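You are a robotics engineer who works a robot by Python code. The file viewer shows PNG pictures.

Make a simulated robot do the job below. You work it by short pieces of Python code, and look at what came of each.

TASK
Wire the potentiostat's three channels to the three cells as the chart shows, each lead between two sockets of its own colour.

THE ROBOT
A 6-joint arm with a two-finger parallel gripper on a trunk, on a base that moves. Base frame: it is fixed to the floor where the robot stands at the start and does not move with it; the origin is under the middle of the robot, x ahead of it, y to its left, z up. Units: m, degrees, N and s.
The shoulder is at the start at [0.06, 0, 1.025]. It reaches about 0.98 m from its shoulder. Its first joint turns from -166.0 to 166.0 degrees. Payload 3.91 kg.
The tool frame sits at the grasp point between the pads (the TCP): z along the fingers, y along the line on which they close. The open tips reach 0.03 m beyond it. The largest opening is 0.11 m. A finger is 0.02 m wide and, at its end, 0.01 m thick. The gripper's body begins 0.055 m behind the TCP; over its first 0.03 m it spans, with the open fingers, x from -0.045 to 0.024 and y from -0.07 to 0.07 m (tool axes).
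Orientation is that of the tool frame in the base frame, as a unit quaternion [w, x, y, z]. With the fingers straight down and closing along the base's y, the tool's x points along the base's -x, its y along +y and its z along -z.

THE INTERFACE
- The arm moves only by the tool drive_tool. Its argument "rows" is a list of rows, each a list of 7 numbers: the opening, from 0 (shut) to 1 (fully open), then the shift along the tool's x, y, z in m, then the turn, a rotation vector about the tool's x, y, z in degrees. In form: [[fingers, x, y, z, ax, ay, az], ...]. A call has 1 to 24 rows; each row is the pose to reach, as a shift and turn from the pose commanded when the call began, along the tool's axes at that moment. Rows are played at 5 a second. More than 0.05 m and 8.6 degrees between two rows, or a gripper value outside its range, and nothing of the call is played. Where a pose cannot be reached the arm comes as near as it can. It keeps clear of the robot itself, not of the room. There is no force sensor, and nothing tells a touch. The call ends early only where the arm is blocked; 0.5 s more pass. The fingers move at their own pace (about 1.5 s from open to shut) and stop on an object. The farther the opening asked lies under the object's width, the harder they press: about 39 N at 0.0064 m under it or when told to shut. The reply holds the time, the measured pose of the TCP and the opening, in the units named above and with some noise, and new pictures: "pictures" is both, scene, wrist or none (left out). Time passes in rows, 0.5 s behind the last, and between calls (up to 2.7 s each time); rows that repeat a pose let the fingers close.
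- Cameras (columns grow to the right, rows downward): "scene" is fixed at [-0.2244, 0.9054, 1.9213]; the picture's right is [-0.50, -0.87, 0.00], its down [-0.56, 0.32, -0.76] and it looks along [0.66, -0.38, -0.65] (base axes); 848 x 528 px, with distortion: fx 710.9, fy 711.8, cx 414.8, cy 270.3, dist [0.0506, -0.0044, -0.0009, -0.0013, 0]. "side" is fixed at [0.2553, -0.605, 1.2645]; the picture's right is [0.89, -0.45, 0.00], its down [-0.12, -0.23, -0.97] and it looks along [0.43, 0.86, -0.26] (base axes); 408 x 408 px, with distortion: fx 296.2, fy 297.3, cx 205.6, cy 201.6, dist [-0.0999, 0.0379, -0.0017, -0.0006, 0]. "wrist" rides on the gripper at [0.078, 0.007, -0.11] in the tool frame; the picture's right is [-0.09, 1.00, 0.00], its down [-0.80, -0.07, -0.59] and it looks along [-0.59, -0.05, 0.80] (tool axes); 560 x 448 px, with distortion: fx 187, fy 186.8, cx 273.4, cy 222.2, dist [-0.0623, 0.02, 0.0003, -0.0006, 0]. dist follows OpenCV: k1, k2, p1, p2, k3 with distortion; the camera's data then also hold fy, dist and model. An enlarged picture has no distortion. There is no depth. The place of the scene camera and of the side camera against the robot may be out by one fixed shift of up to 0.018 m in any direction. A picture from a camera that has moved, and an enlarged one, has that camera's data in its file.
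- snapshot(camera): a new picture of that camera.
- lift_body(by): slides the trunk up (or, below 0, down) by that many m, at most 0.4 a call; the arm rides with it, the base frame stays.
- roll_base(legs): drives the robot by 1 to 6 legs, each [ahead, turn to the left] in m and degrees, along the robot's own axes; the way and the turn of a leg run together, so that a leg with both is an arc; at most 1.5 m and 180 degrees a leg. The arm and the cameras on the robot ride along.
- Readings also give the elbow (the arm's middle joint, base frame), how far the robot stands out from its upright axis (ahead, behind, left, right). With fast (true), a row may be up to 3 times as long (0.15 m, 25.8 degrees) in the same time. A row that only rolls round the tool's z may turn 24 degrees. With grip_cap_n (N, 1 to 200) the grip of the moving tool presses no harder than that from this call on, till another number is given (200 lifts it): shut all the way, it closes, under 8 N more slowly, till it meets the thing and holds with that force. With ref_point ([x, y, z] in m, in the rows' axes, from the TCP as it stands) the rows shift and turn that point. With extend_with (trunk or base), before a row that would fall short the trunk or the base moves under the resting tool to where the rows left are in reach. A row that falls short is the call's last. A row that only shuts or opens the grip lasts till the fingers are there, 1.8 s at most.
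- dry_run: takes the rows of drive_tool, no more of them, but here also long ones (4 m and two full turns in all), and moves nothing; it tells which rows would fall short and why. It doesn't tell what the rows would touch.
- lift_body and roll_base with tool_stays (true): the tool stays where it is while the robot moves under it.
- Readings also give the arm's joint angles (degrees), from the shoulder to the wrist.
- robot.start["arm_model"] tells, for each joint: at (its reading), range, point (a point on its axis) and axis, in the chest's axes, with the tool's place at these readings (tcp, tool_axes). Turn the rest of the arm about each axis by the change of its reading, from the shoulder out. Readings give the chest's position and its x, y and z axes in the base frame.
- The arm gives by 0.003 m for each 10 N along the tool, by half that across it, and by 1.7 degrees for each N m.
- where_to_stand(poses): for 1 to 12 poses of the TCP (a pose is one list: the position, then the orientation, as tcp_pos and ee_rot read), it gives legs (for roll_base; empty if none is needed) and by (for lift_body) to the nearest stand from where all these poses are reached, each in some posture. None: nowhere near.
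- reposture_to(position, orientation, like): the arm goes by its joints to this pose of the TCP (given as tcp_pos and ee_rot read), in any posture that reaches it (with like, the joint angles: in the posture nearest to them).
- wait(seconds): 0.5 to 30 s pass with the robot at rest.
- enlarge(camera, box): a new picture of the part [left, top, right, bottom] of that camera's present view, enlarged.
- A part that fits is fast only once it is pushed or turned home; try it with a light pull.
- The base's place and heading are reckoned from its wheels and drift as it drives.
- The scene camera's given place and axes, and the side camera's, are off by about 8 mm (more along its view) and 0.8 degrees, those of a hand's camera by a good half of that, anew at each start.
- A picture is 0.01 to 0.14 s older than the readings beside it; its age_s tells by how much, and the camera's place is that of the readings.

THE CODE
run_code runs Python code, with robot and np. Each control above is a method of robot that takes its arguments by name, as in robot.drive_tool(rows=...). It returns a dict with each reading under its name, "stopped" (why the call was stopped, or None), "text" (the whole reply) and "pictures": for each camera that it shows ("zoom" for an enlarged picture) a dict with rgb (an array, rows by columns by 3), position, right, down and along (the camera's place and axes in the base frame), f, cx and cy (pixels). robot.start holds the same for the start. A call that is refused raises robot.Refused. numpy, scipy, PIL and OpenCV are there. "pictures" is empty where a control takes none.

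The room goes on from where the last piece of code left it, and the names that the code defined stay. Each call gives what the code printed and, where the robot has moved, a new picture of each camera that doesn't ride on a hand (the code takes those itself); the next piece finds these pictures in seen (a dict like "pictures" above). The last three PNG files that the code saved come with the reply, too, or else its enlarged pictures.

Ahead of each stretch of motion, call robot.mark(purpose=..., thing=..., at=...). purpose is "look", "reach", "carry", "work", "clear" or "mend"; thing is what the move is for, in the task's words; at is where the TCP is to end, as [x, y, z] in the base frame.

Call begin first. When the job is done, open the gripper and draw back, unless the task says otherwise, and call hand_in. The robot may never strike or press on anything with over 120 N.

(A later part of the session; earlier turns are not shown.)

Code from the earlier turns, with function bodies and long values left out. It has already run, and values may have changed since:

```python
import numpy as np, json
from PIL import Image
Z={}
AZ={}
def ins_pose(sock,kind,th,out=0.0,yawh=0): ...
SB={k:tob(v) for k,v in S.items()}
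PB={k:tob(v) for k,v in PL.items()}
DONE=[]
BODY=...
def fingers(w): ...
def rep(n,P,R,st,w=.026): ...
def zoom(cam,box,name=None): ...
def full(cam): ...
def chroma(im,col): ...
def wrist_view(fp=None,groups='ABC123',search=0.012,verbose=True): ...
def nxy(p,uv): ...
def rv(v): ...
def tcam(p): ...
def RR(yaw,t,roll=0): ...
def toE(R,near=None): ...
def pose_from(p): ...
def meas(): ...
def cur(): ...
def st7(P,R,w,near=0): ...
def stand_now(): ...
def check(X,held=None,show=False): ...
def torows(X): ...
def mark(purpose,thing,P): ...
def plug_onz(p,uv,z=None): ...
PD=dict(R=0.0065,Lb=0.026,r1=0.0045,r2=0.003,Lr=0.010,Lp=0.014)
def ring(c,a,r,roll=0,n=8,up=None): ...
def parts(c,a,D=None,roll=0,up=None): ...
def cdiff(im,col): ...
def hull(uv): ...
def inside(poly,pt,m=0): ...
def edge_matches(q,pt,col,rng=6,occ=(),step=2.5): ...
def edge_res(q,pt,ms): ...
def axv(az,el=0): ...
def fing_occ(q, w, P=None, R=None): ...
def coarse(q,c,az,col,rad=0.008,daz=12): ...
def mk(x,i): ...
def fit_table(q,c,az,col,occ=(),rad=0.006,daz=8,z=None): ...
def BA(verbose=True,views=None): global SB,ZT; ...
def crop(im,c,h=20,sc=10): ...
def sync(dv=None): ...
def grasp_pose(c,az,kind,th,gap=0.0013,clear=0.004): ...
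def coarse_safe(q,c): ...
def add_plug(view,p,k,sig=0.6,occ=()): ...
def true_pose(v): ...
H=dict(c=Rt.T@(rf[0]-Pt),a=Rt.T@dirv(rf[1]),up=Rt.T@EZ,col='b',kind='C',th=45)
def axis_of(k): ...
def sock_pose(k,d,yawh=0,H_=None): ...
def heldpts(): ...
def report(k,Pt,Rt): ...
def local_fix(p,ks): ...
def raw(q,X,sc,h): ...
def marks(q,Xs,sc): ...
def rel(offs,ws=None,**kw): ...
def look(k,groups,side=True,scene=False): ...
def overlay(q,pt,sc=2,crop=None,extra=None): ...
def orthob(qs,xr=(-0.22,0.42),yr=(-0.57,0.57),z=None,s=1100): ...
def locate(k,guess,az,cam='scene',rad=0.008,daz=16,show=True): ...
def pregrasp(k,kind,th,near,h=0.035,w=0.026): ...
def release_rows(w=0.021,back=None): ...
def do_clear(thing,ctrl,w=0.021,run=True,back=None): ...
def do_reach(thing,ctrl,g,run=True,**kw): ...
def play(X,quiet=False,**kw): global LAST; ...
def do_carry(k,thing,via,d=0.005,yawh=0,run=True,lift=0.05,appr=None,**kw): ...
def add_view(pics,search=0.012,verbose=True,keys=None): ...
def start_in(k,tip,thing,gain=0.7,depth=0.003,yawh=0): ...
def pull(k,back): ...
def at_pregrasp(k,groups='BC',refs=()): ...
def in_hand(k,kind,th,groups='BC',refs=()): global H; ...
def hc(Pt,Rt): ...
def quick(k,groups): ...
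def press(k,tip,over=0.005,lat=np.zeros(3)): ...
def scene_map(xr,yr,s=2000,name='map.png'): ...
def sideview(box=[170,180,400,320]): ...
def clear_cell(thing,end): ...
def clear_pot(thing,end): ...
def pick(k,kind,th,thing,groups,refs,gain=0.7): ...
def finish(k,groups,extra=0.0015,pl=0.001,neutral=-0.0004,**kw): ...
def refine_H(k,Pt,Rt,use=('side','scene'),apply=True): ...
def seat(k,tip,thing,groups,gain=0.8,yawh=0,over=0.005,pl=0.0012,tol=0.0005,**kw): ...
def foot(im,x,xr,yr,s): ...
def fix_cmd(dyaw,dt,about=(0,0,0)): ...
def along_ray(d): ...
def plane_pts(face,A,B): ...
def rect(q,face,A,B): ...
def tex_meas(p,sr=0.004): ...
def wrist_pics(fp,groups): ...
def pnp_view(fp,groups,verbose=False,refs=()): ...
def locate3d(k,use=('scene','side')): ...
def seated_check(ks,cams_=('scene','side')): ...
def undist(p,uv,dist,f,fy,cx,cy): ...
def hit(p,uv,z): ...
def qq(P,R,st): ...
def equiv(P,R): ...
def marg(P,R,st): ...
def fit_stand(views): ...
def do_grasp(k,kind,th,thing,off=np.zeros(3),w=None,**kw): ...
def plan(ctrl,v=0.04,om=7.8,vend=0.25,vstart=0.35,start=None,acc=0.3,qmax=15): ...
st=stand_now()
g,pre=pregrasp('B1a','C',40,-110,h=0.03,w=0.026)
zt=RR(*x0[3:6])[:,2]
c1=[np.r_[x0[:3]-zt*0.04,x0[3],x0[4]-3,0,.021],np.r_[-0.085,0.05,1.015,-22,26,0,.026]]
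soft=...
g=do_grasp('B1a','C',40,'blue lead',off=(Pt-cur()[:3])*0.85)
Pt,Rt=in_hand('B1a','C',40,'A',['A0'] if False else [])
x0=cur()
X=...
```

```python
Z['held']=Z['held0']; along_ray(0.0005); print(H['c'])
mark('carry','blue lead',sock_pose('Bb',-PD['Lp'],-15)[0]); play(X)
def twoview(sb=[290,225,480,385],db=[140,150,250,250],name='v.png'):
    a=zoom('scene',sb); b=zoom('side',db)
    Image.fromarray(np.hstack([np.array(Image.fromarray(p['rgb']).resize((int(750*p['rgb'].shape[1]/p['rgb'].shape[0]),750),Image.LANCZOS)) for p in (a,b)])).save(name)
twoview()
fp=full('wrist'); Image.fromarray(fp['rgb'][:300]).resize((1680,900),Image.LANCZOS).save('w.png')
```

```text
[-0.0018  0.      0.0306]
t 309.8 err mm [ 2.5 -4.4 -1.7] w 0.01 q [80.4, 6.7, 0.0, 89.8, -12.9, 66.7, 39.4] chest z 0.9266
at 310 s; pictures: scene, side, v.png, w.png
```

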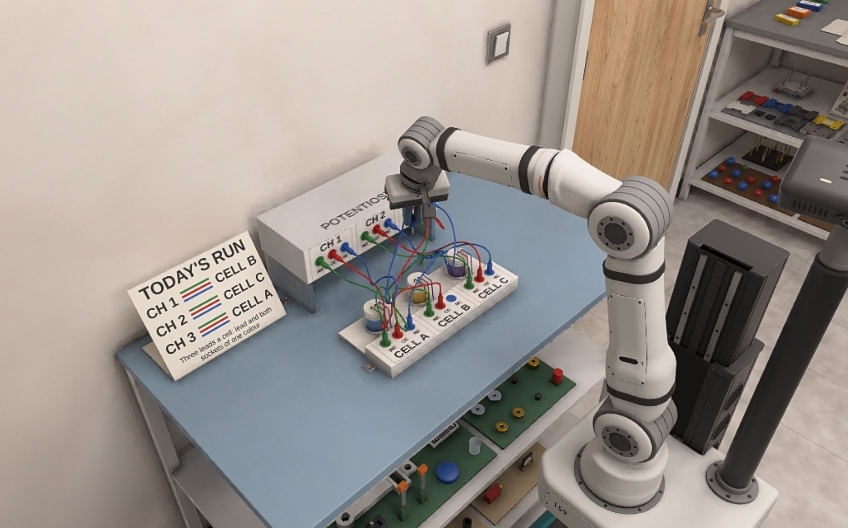

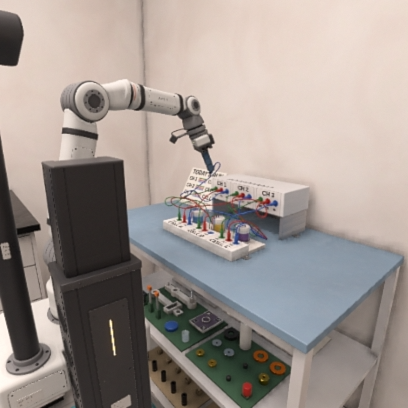

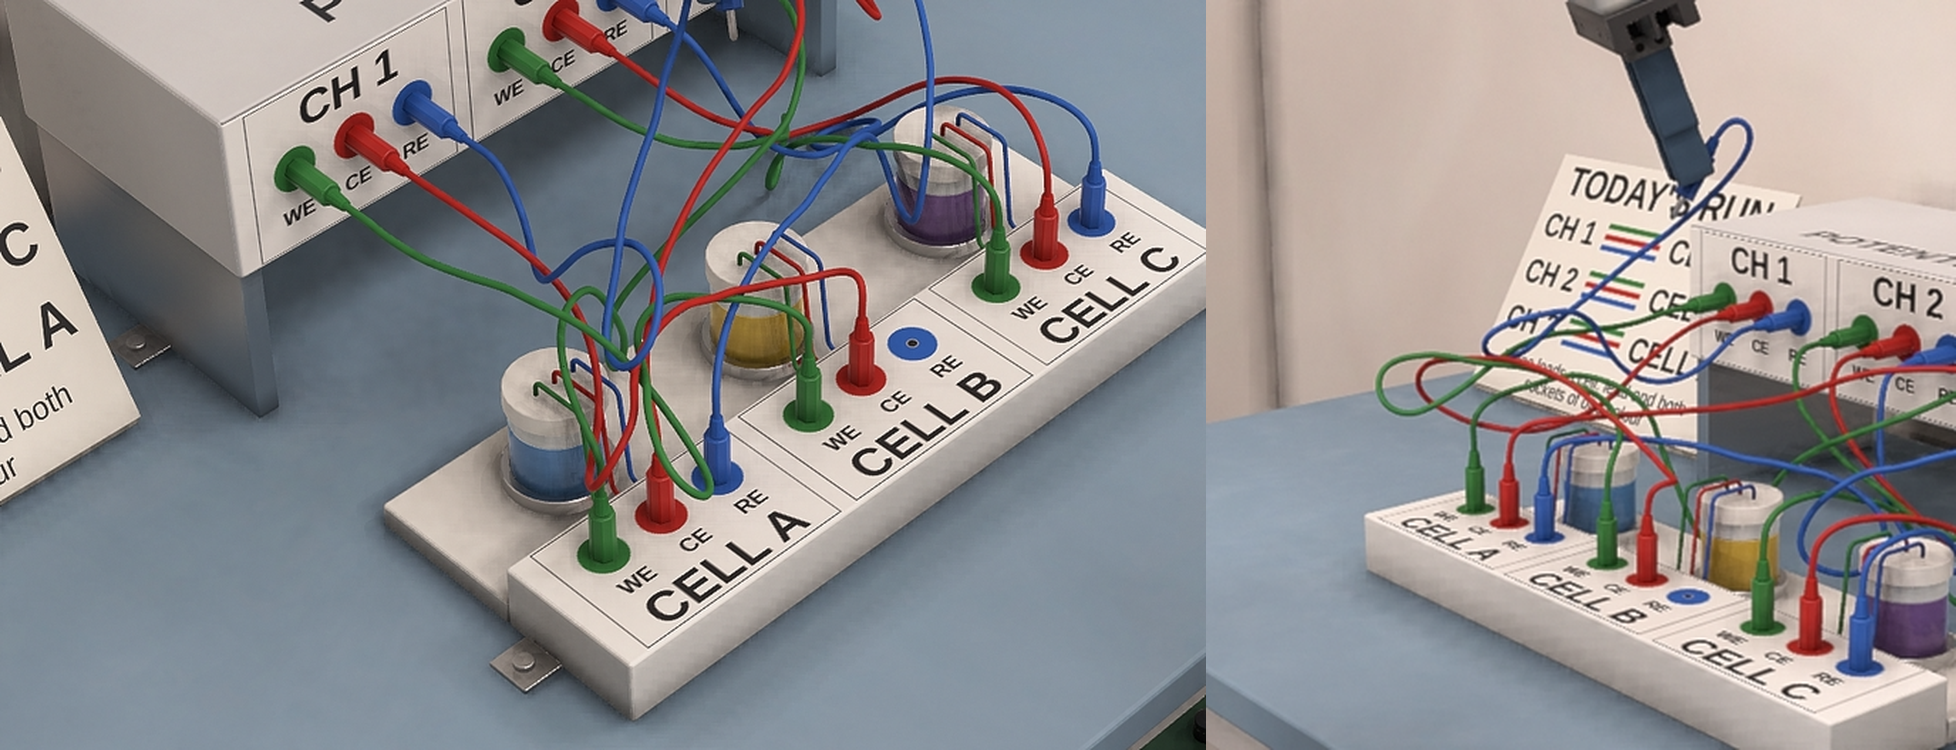

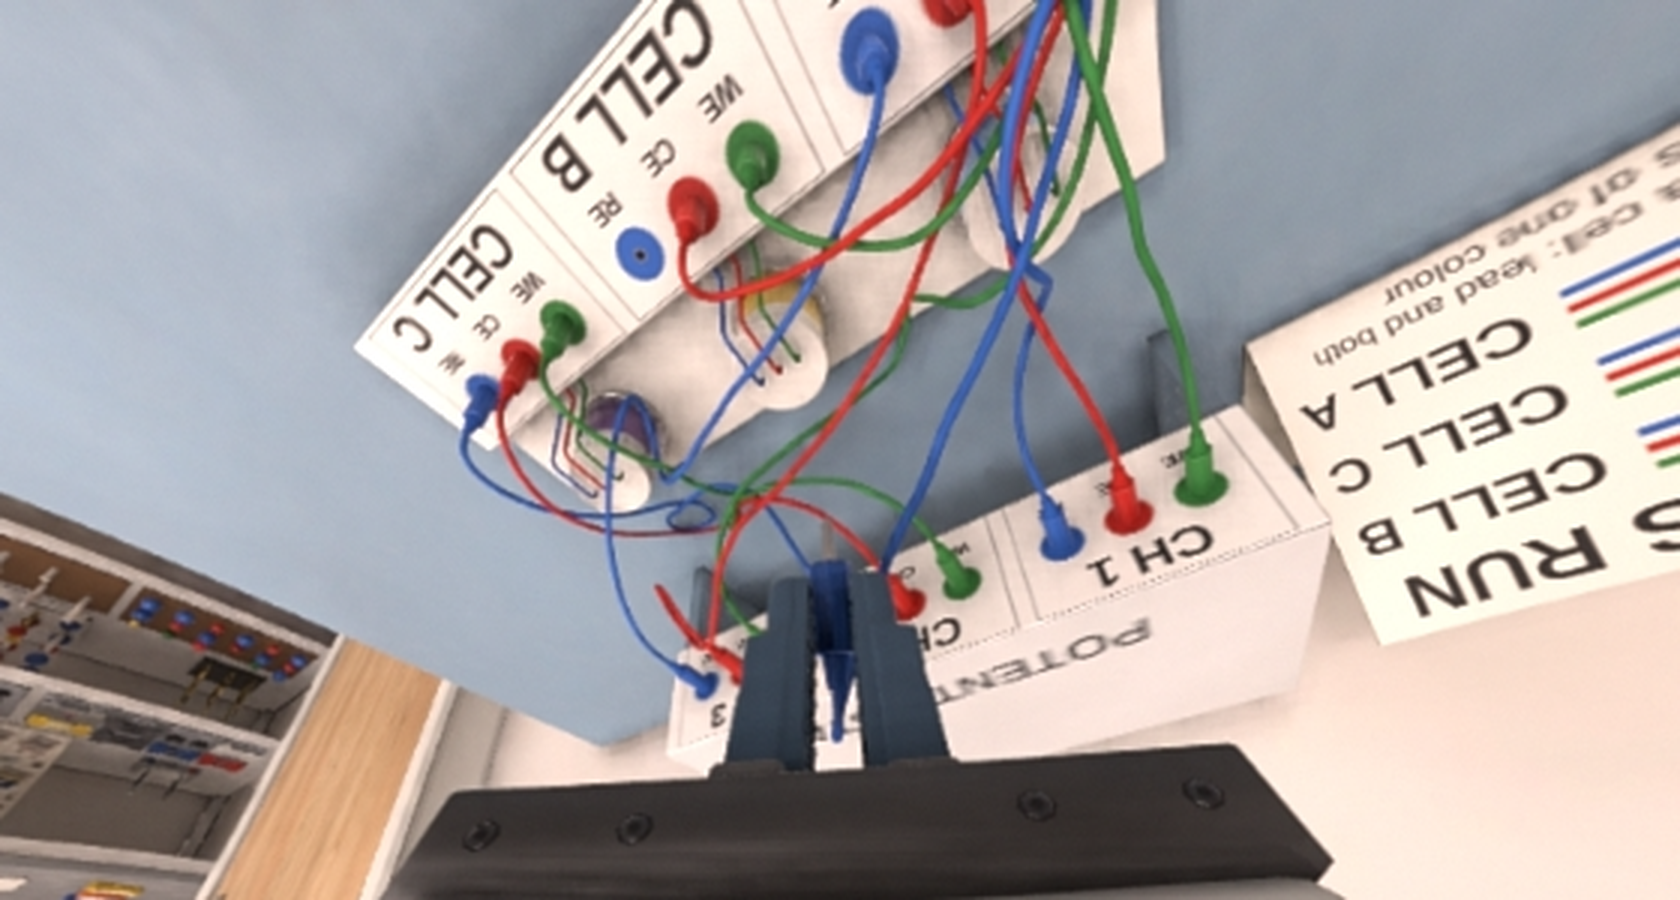

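```python
hov=st7(*sock_pose('Bb',0.006,-15),0,-15)
X=plan([[0.02,-0.012,1.11,-19,29,0,0],[-0.02,-0.029,1.05,-15,42,0,0],hov+[-0.004,0,0.04,0,-1,0,0],hov],om=8.3,vstart=0.5,vend=0.1); check(X,heldpts())
mark('carry','blue lead',sock_pose('Bb',-PD['Lp'],-15)[0]); play(X)
Pt,Rt,tip=look('Bb','ABC'); hc(Pt,Rt); twoview()
```

```text
rows 13 maxstep [ 2.  5.  0. 11. 14. 13. 14.] min|q6| 13.0 maxq4 141.0 end [  86.   -1.    0.  141. -121.   16.  134.]
{'fing': (0.0159, 'Br', 11), 'body': (0.0648, 'Bg', 12), 'arm': (0.1536, 'block', 12), 'held': (0.006, 'block', 12)}
t 312.7 err mm [ 2.5 -0.8 -1. ] w 0.01 q [86.2, -1.1, 0.0, 141.2, -123.0, 15.6, 135.8] chest z 0.9266
pnp ['Bb'] +18 dv [ 0.44 -0.49 -0.67 -0.11  0.57 -0.7 ] res 0.46 0.15
Bb tip-socket mm [0.63 1.08 4.24] axis [ 0.003   0.0079 -1.    ]
   hand-cmd [ 0.5   0.76 -1.78] [-0.09  0.05  0.48]
at 313 s; pictures: scene, side, o.png, v.png
```

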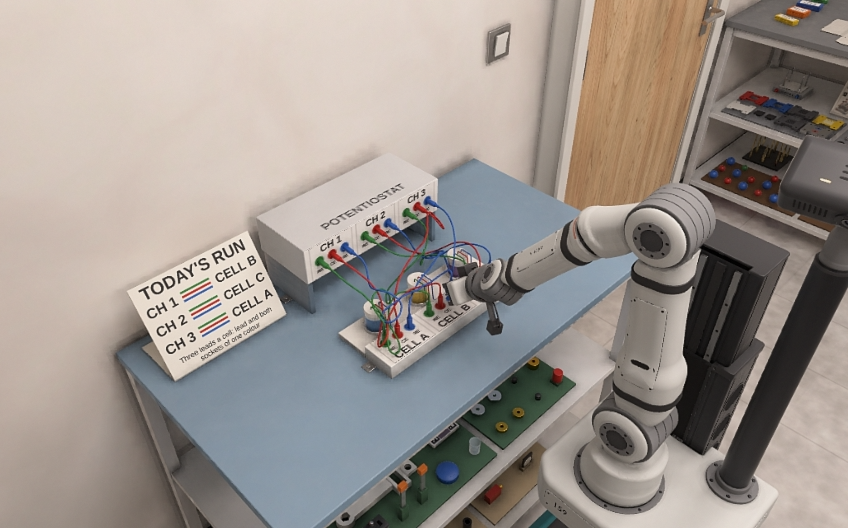

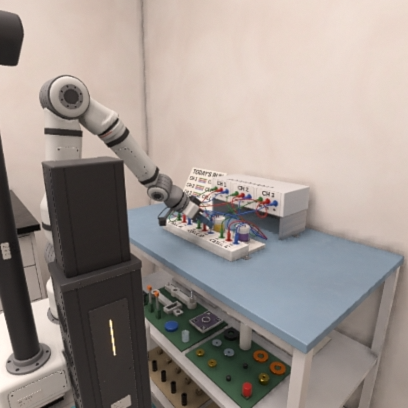

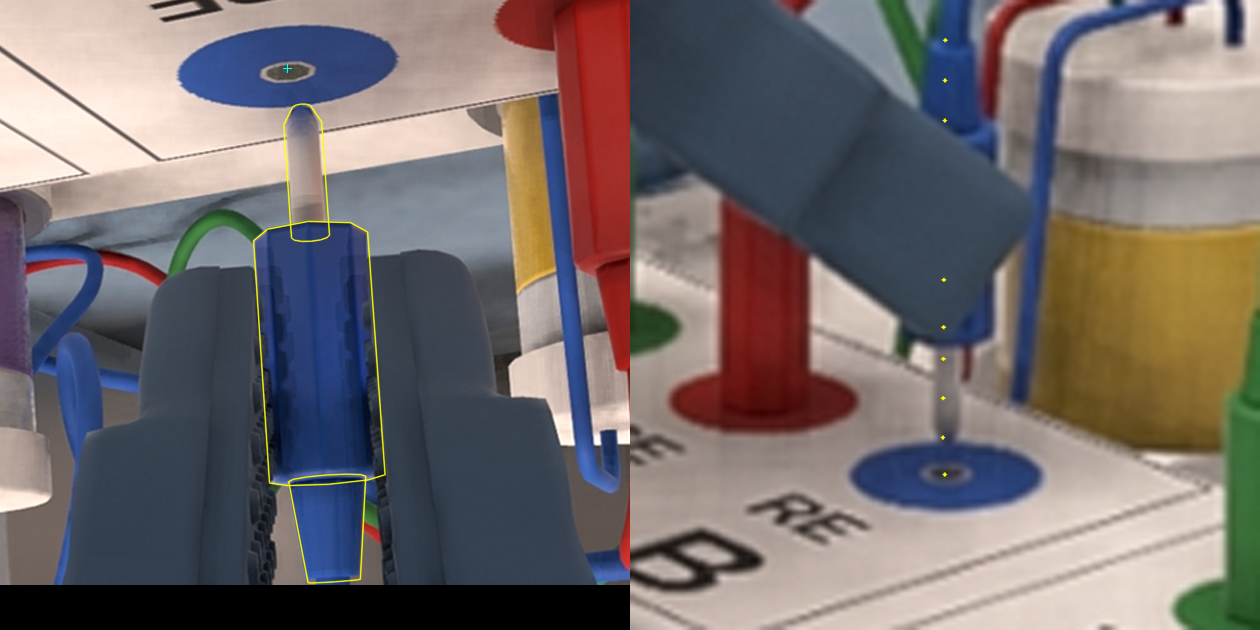

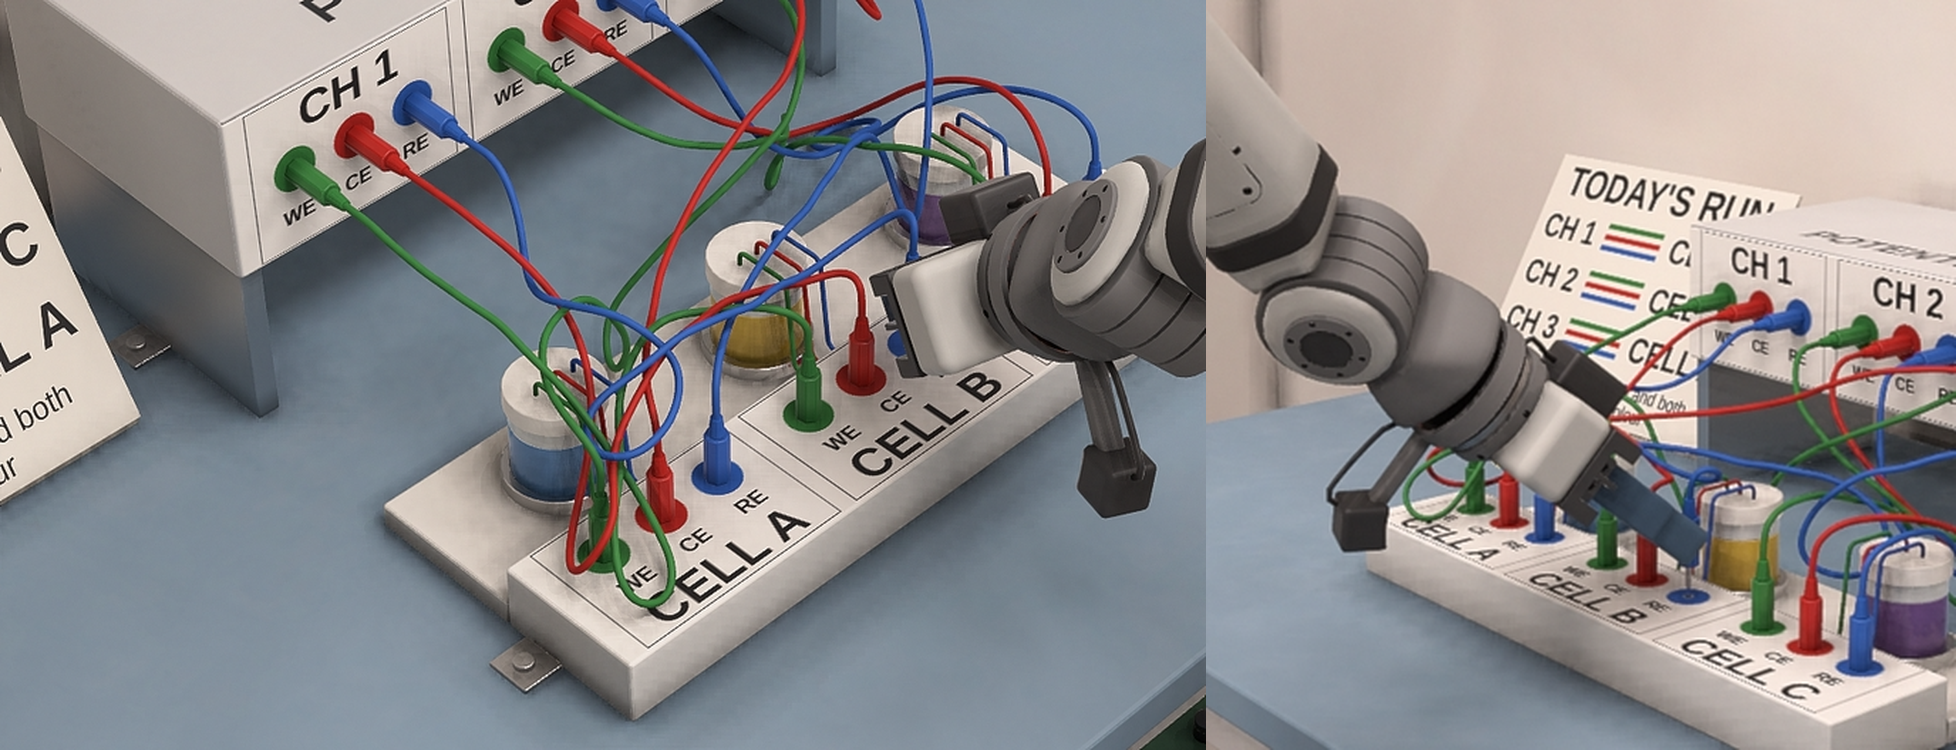

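```python
seat('Bb',tip,'blue lead','ABC',gain=0.9,yawh=-15,pl=0.0015)
```

```text
pnp ['Bb'] +18 dv [ 0.44 -0.48 -0.67 -0.11  0.57 -0.7 ] res 0.46 0.15
Bb tip-socket mm [0.63 1.08 4.24] axis [ 0.003   0.0079 -1.    ]
t 313.8 err mm [ 1.6 -0.4  0.4] w 0.01 q [86.4, -0.2, 0.0, 141.9, -127.9, 16.4, 140.8] chest z 0.9266
pnp ['Bb'] +18 dv [ 0.2  -1.01 -0.74  0.   -0.01 -1.18] res 0.59 0.21
Bb tip-socket mm [-0.19  0.13 -2.83] axis [ 0.0047  0.0077 -1.    ]
   hand-cmd [ 0.17  0.79 -0.66] [-0.08  0.15  0.5 ]
t 315.1 err mm [ 0.7 -0.5  4.6] w 0.01 q [86.3, 1.5, 0.0, 142.9, -135.2, 18.8, 148.1] chest z 0.9269
pnp ['Bb'] +13 dv [ 0.11 -0.23 -0.78  0.07 -0.03  0.17] res 0.33 0.13
Bb tip-socket mm [ -0.11   0.14 -13.64] axis [ 0.0131  0.0005 -0.9999]
   hand-cmd [-0.24  1.12  4.26] [0.1  0.72 0.22]
t 315.9 err mm [ 1.2 -0.7 -1.3] w 0.01 q [86.5, 1.2, 0.0, 142.5, -133.0, 17.5, 145.8] chest z 0.9269
pnp ['Bb'] +15 dv [ 1.42 -0.6  -0.73 -0.57 -0.37 -2.37] res 0.77 0.28
Bb tip-socket mm [ -0.21   0.15 -13.62] axis [ 0.0006  0.005  -1.    ]
   hand-cmd [ 0.21  0.87 -1.66] [ 0.22 -0.04  0.29]
SEATED Bb
at 316 s; pictures: scene, side, o.png
```

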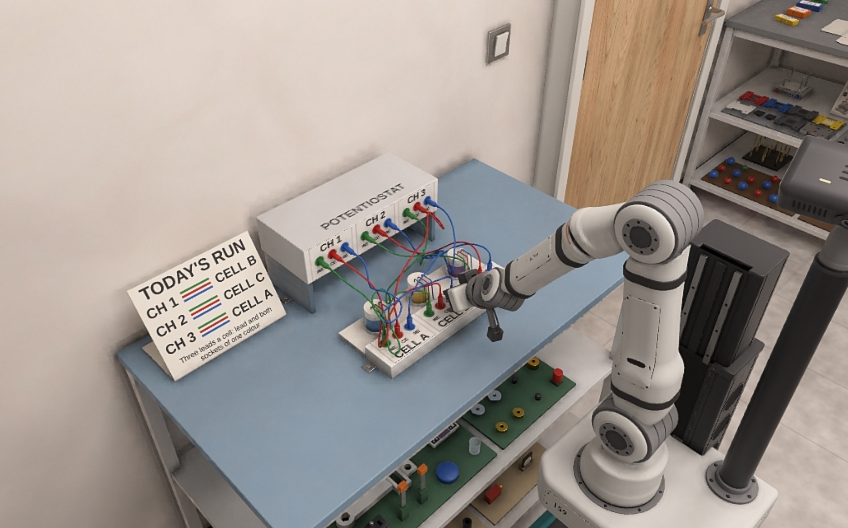

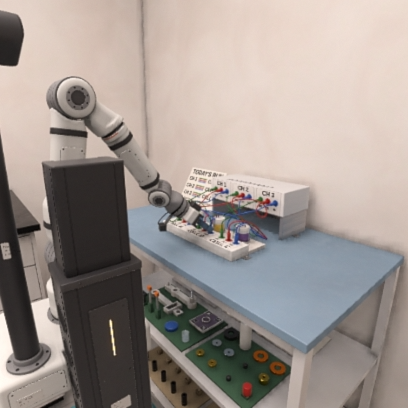

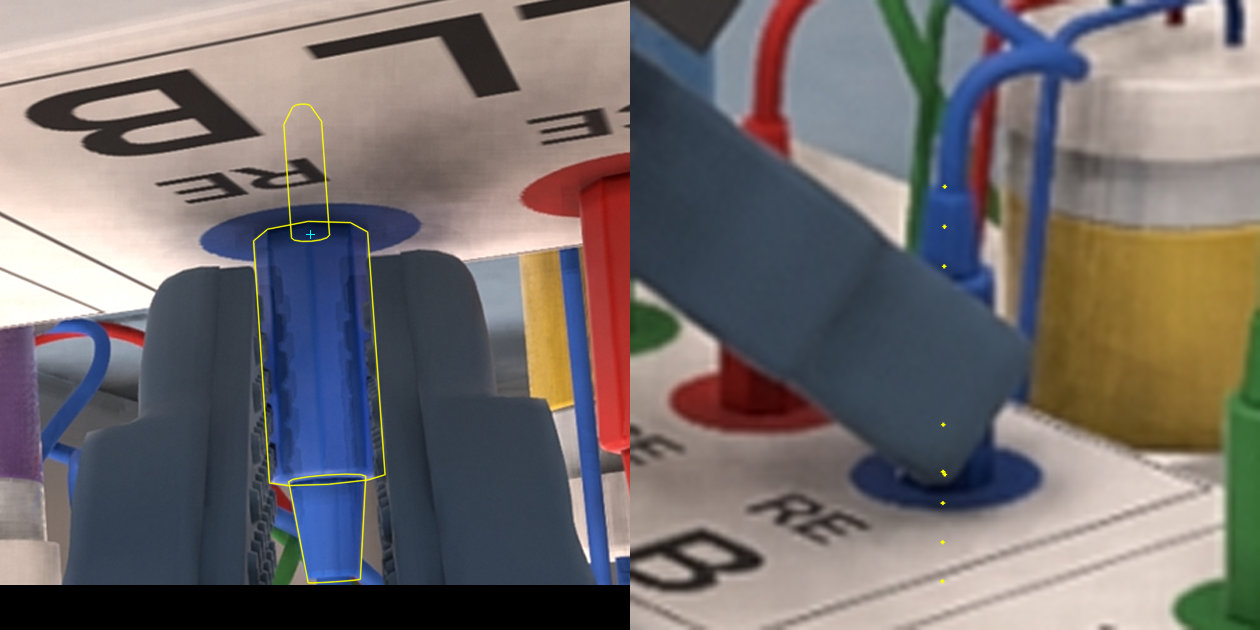

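```python
x0=cur(); zt=RR(*x0[3:6])[:,2]
c1=[np.r_[x0[:3]-zt*0.04,x0[3],x0[4]-3,0,.021],np.r_[-0.085,-0.025,1.01,-12,28,0,.03],np.r_[-0.12,-0.06,1.09,-6,12,0,.08],np.r_[-0.13,-0.08,1.13,-3,6,0,.11]]
do_clear('blue lead',c1)
print(len(DONE),sorted(DONE))
seated_check(sorted(DONE))
twoview([290,175,530,385],[140,160,300,270])
fp=full('wrist'); Image.fromarray(fp['rgb']).resize((1400,1120),Image.LANCZOS).save('w.png')
```

```text
rows 17 maxstep [ 3.  2.  0.  6. 14. 13. 15.] min|q6| 12.0 maxq4 143.0 end [103. -12.   0. 107.   1.  79. -11.]
{'fing': (0.0023, 'Bb', 1), 'body': (0.0507, 'block', 0), 'arm': (0.1371, 'table', 0)}
t 320.0 err mm [ 2.2 -2.1 -1.5] w 0.1098 q [102.9, -11.7, 0.0, 106.5, 1.4, 79.1, -11.1] chest z 0.9271
18 ['1b', '1g', '1r', '2b', '2g', '2r', '3b', '3g', '3r', 'Ab', 'Ag', 'Ar', 'Bb', 'Bg', 'Br', 'Cb', 'Cg', 'Cr']
1b stands out mm: ['scene -0.5 (n68)', 'side -0.8 (n22)']
1g stands out mm: ['scene -0.6 (n66)', 'side -2.8 (n17)']
1r stands out mm: ['scene -0.6 (n67)', 'side -1.8 (n21)']
2b stands out mm: ['scene -0.4 (n70)', 'side -0.3 (n19)']
2g stands out mm: ['scene -0.8 (n67)', 'side -2.7 (n21)']
2r stands out mm: ['scene -0.6 (n50)', 'side -1.9 (n21)']
3b stands out mm: ['scene -0.7 (n67)', 'side -1.4 (n18)']
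3g stands out mm: ['scene -0.5 (n69)', 'side -1.7 (n9)']
3r stands out mm: ['scene -0.5 (n63)', 'side +1.0 (n20)']
Ab stands out mm: ['scene -0.2 (n55)', 'side -0.9 (n48)']
Ag stands out mm: ['scene -0.7 (n34)', 'side -1.0 (n43)']
Ar stands out mm: ['scene -0.3 (n48)', 'side +0.4 (n50)']
Bb stands out mm: ['scene -0.0 (n65)', 'side -1.2 (n54)']
Bg stands out mm: ['scene -0.1 (n62)', 'side -0.9 (n53)']
Br stands out mm: ['scene -0.2 (n64)', 'side -1.4 (n54)']
Cb stands out mm: ['scene -0.4 (n66)', 'side -1.7 (n58)']
Cg stands out mm: ['scene -0.6 (n61)', 'side -1.0 (n54)']
Cr stands out mm: ['scene -0.2 (n63)', 'side -1.6 (n56)']
at 320 s; pictures: scene, side, v.png, w.png
```

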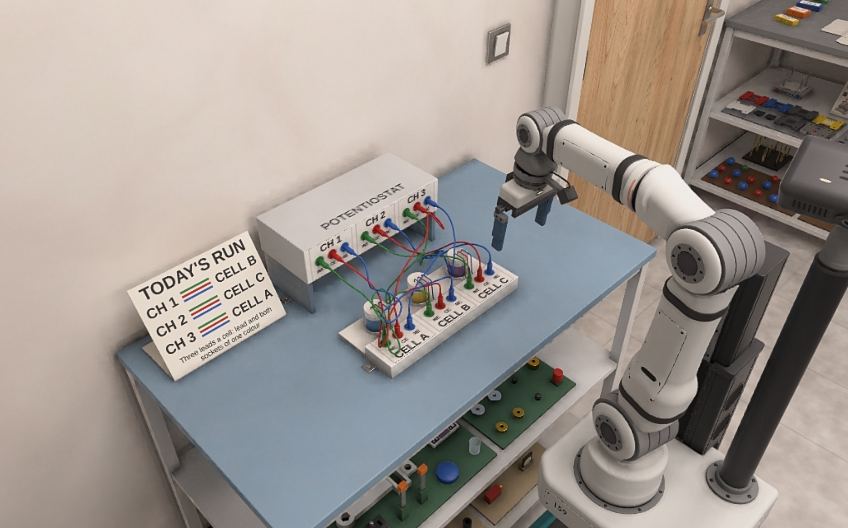

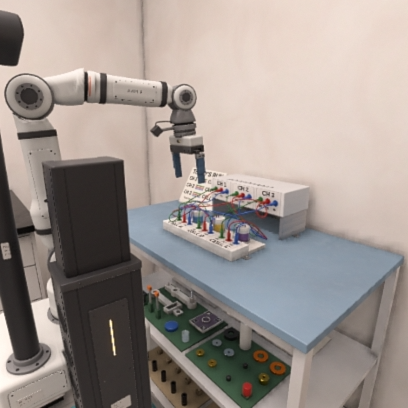

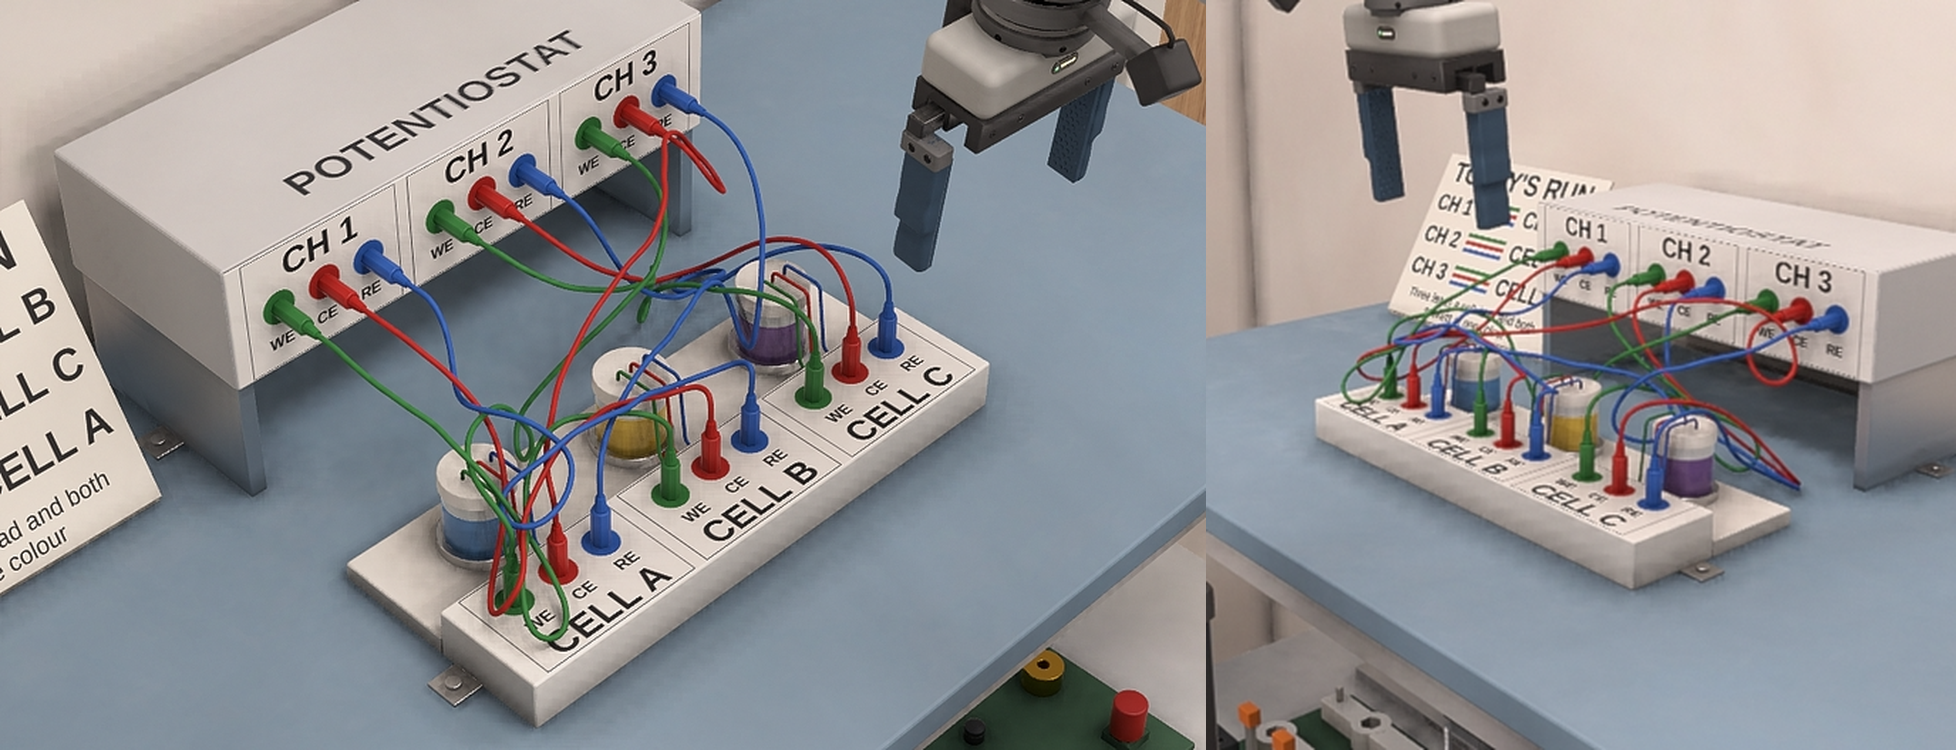

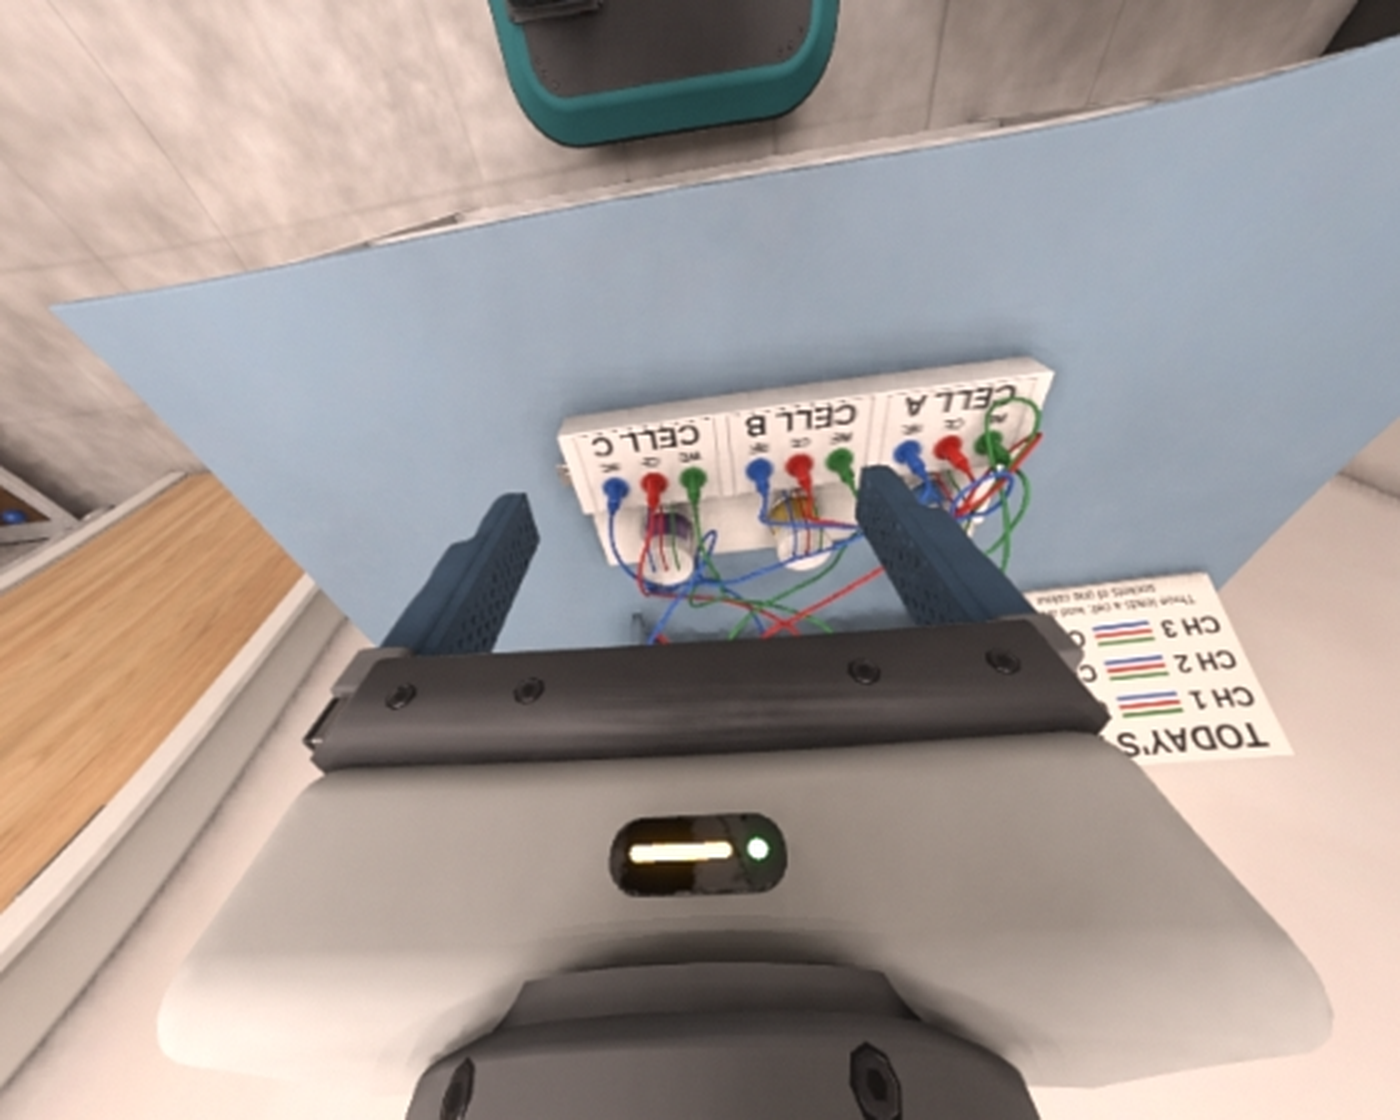

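```python
a=robot.start['pictures']['scene']['rgb'].astype(int); b=full('scene')['rgb'].astype(int)
d=np.clip(np.abs(a-b).max(2)*3,0,255).astype(np.uint8)
Image.fromarray(d).resize((1272,792)).save('diff.png')
p=zoom('scene',[110,225,350,385]); Image.fromarray(p['rgb']).save('chart.png')
```

```text
at 320 s; pictures: diff.png, chart.png
```

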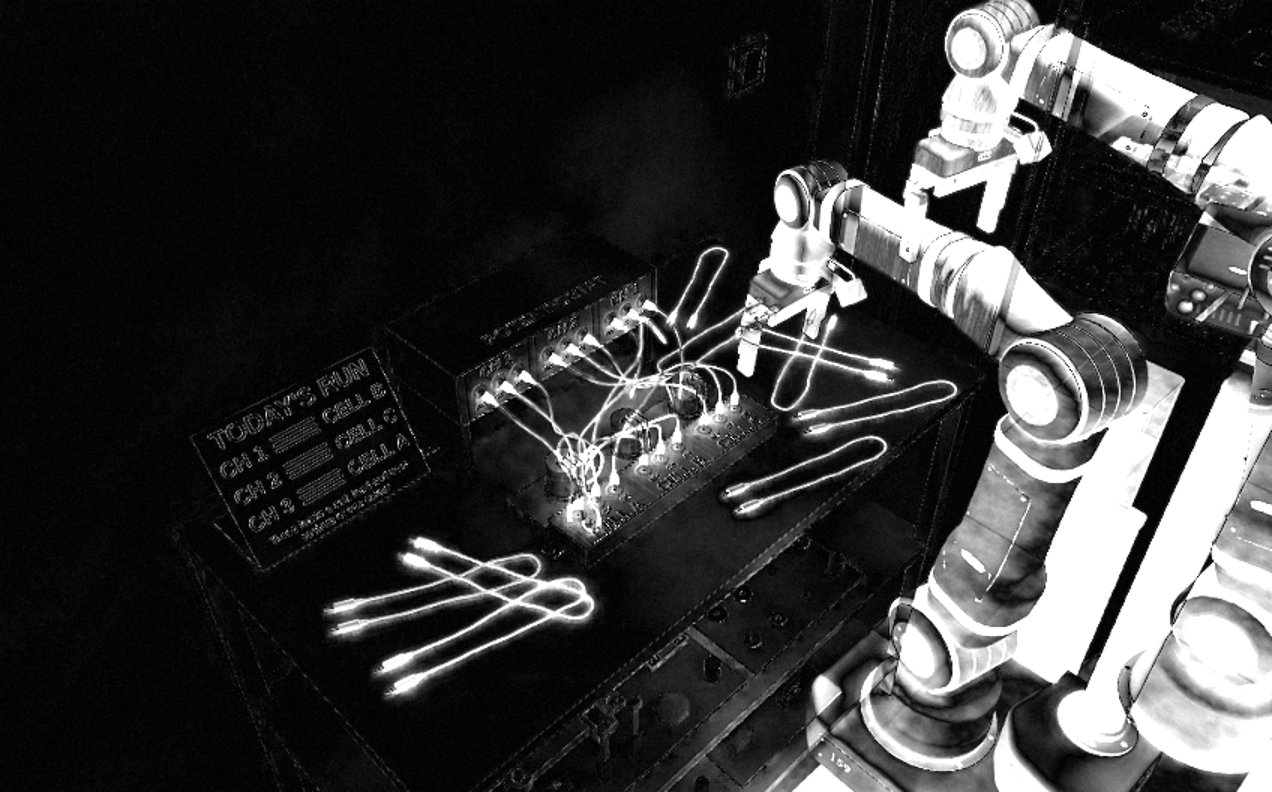

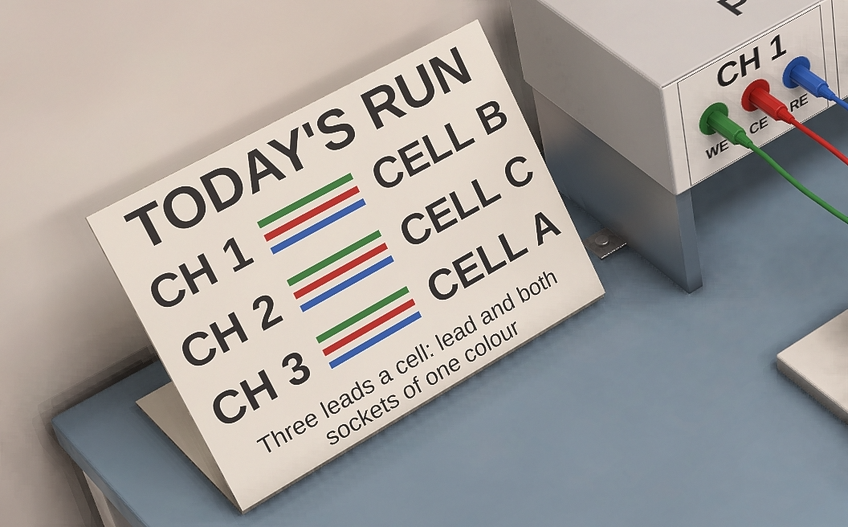

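Request:
hand_in()

```text
Handed in.
```

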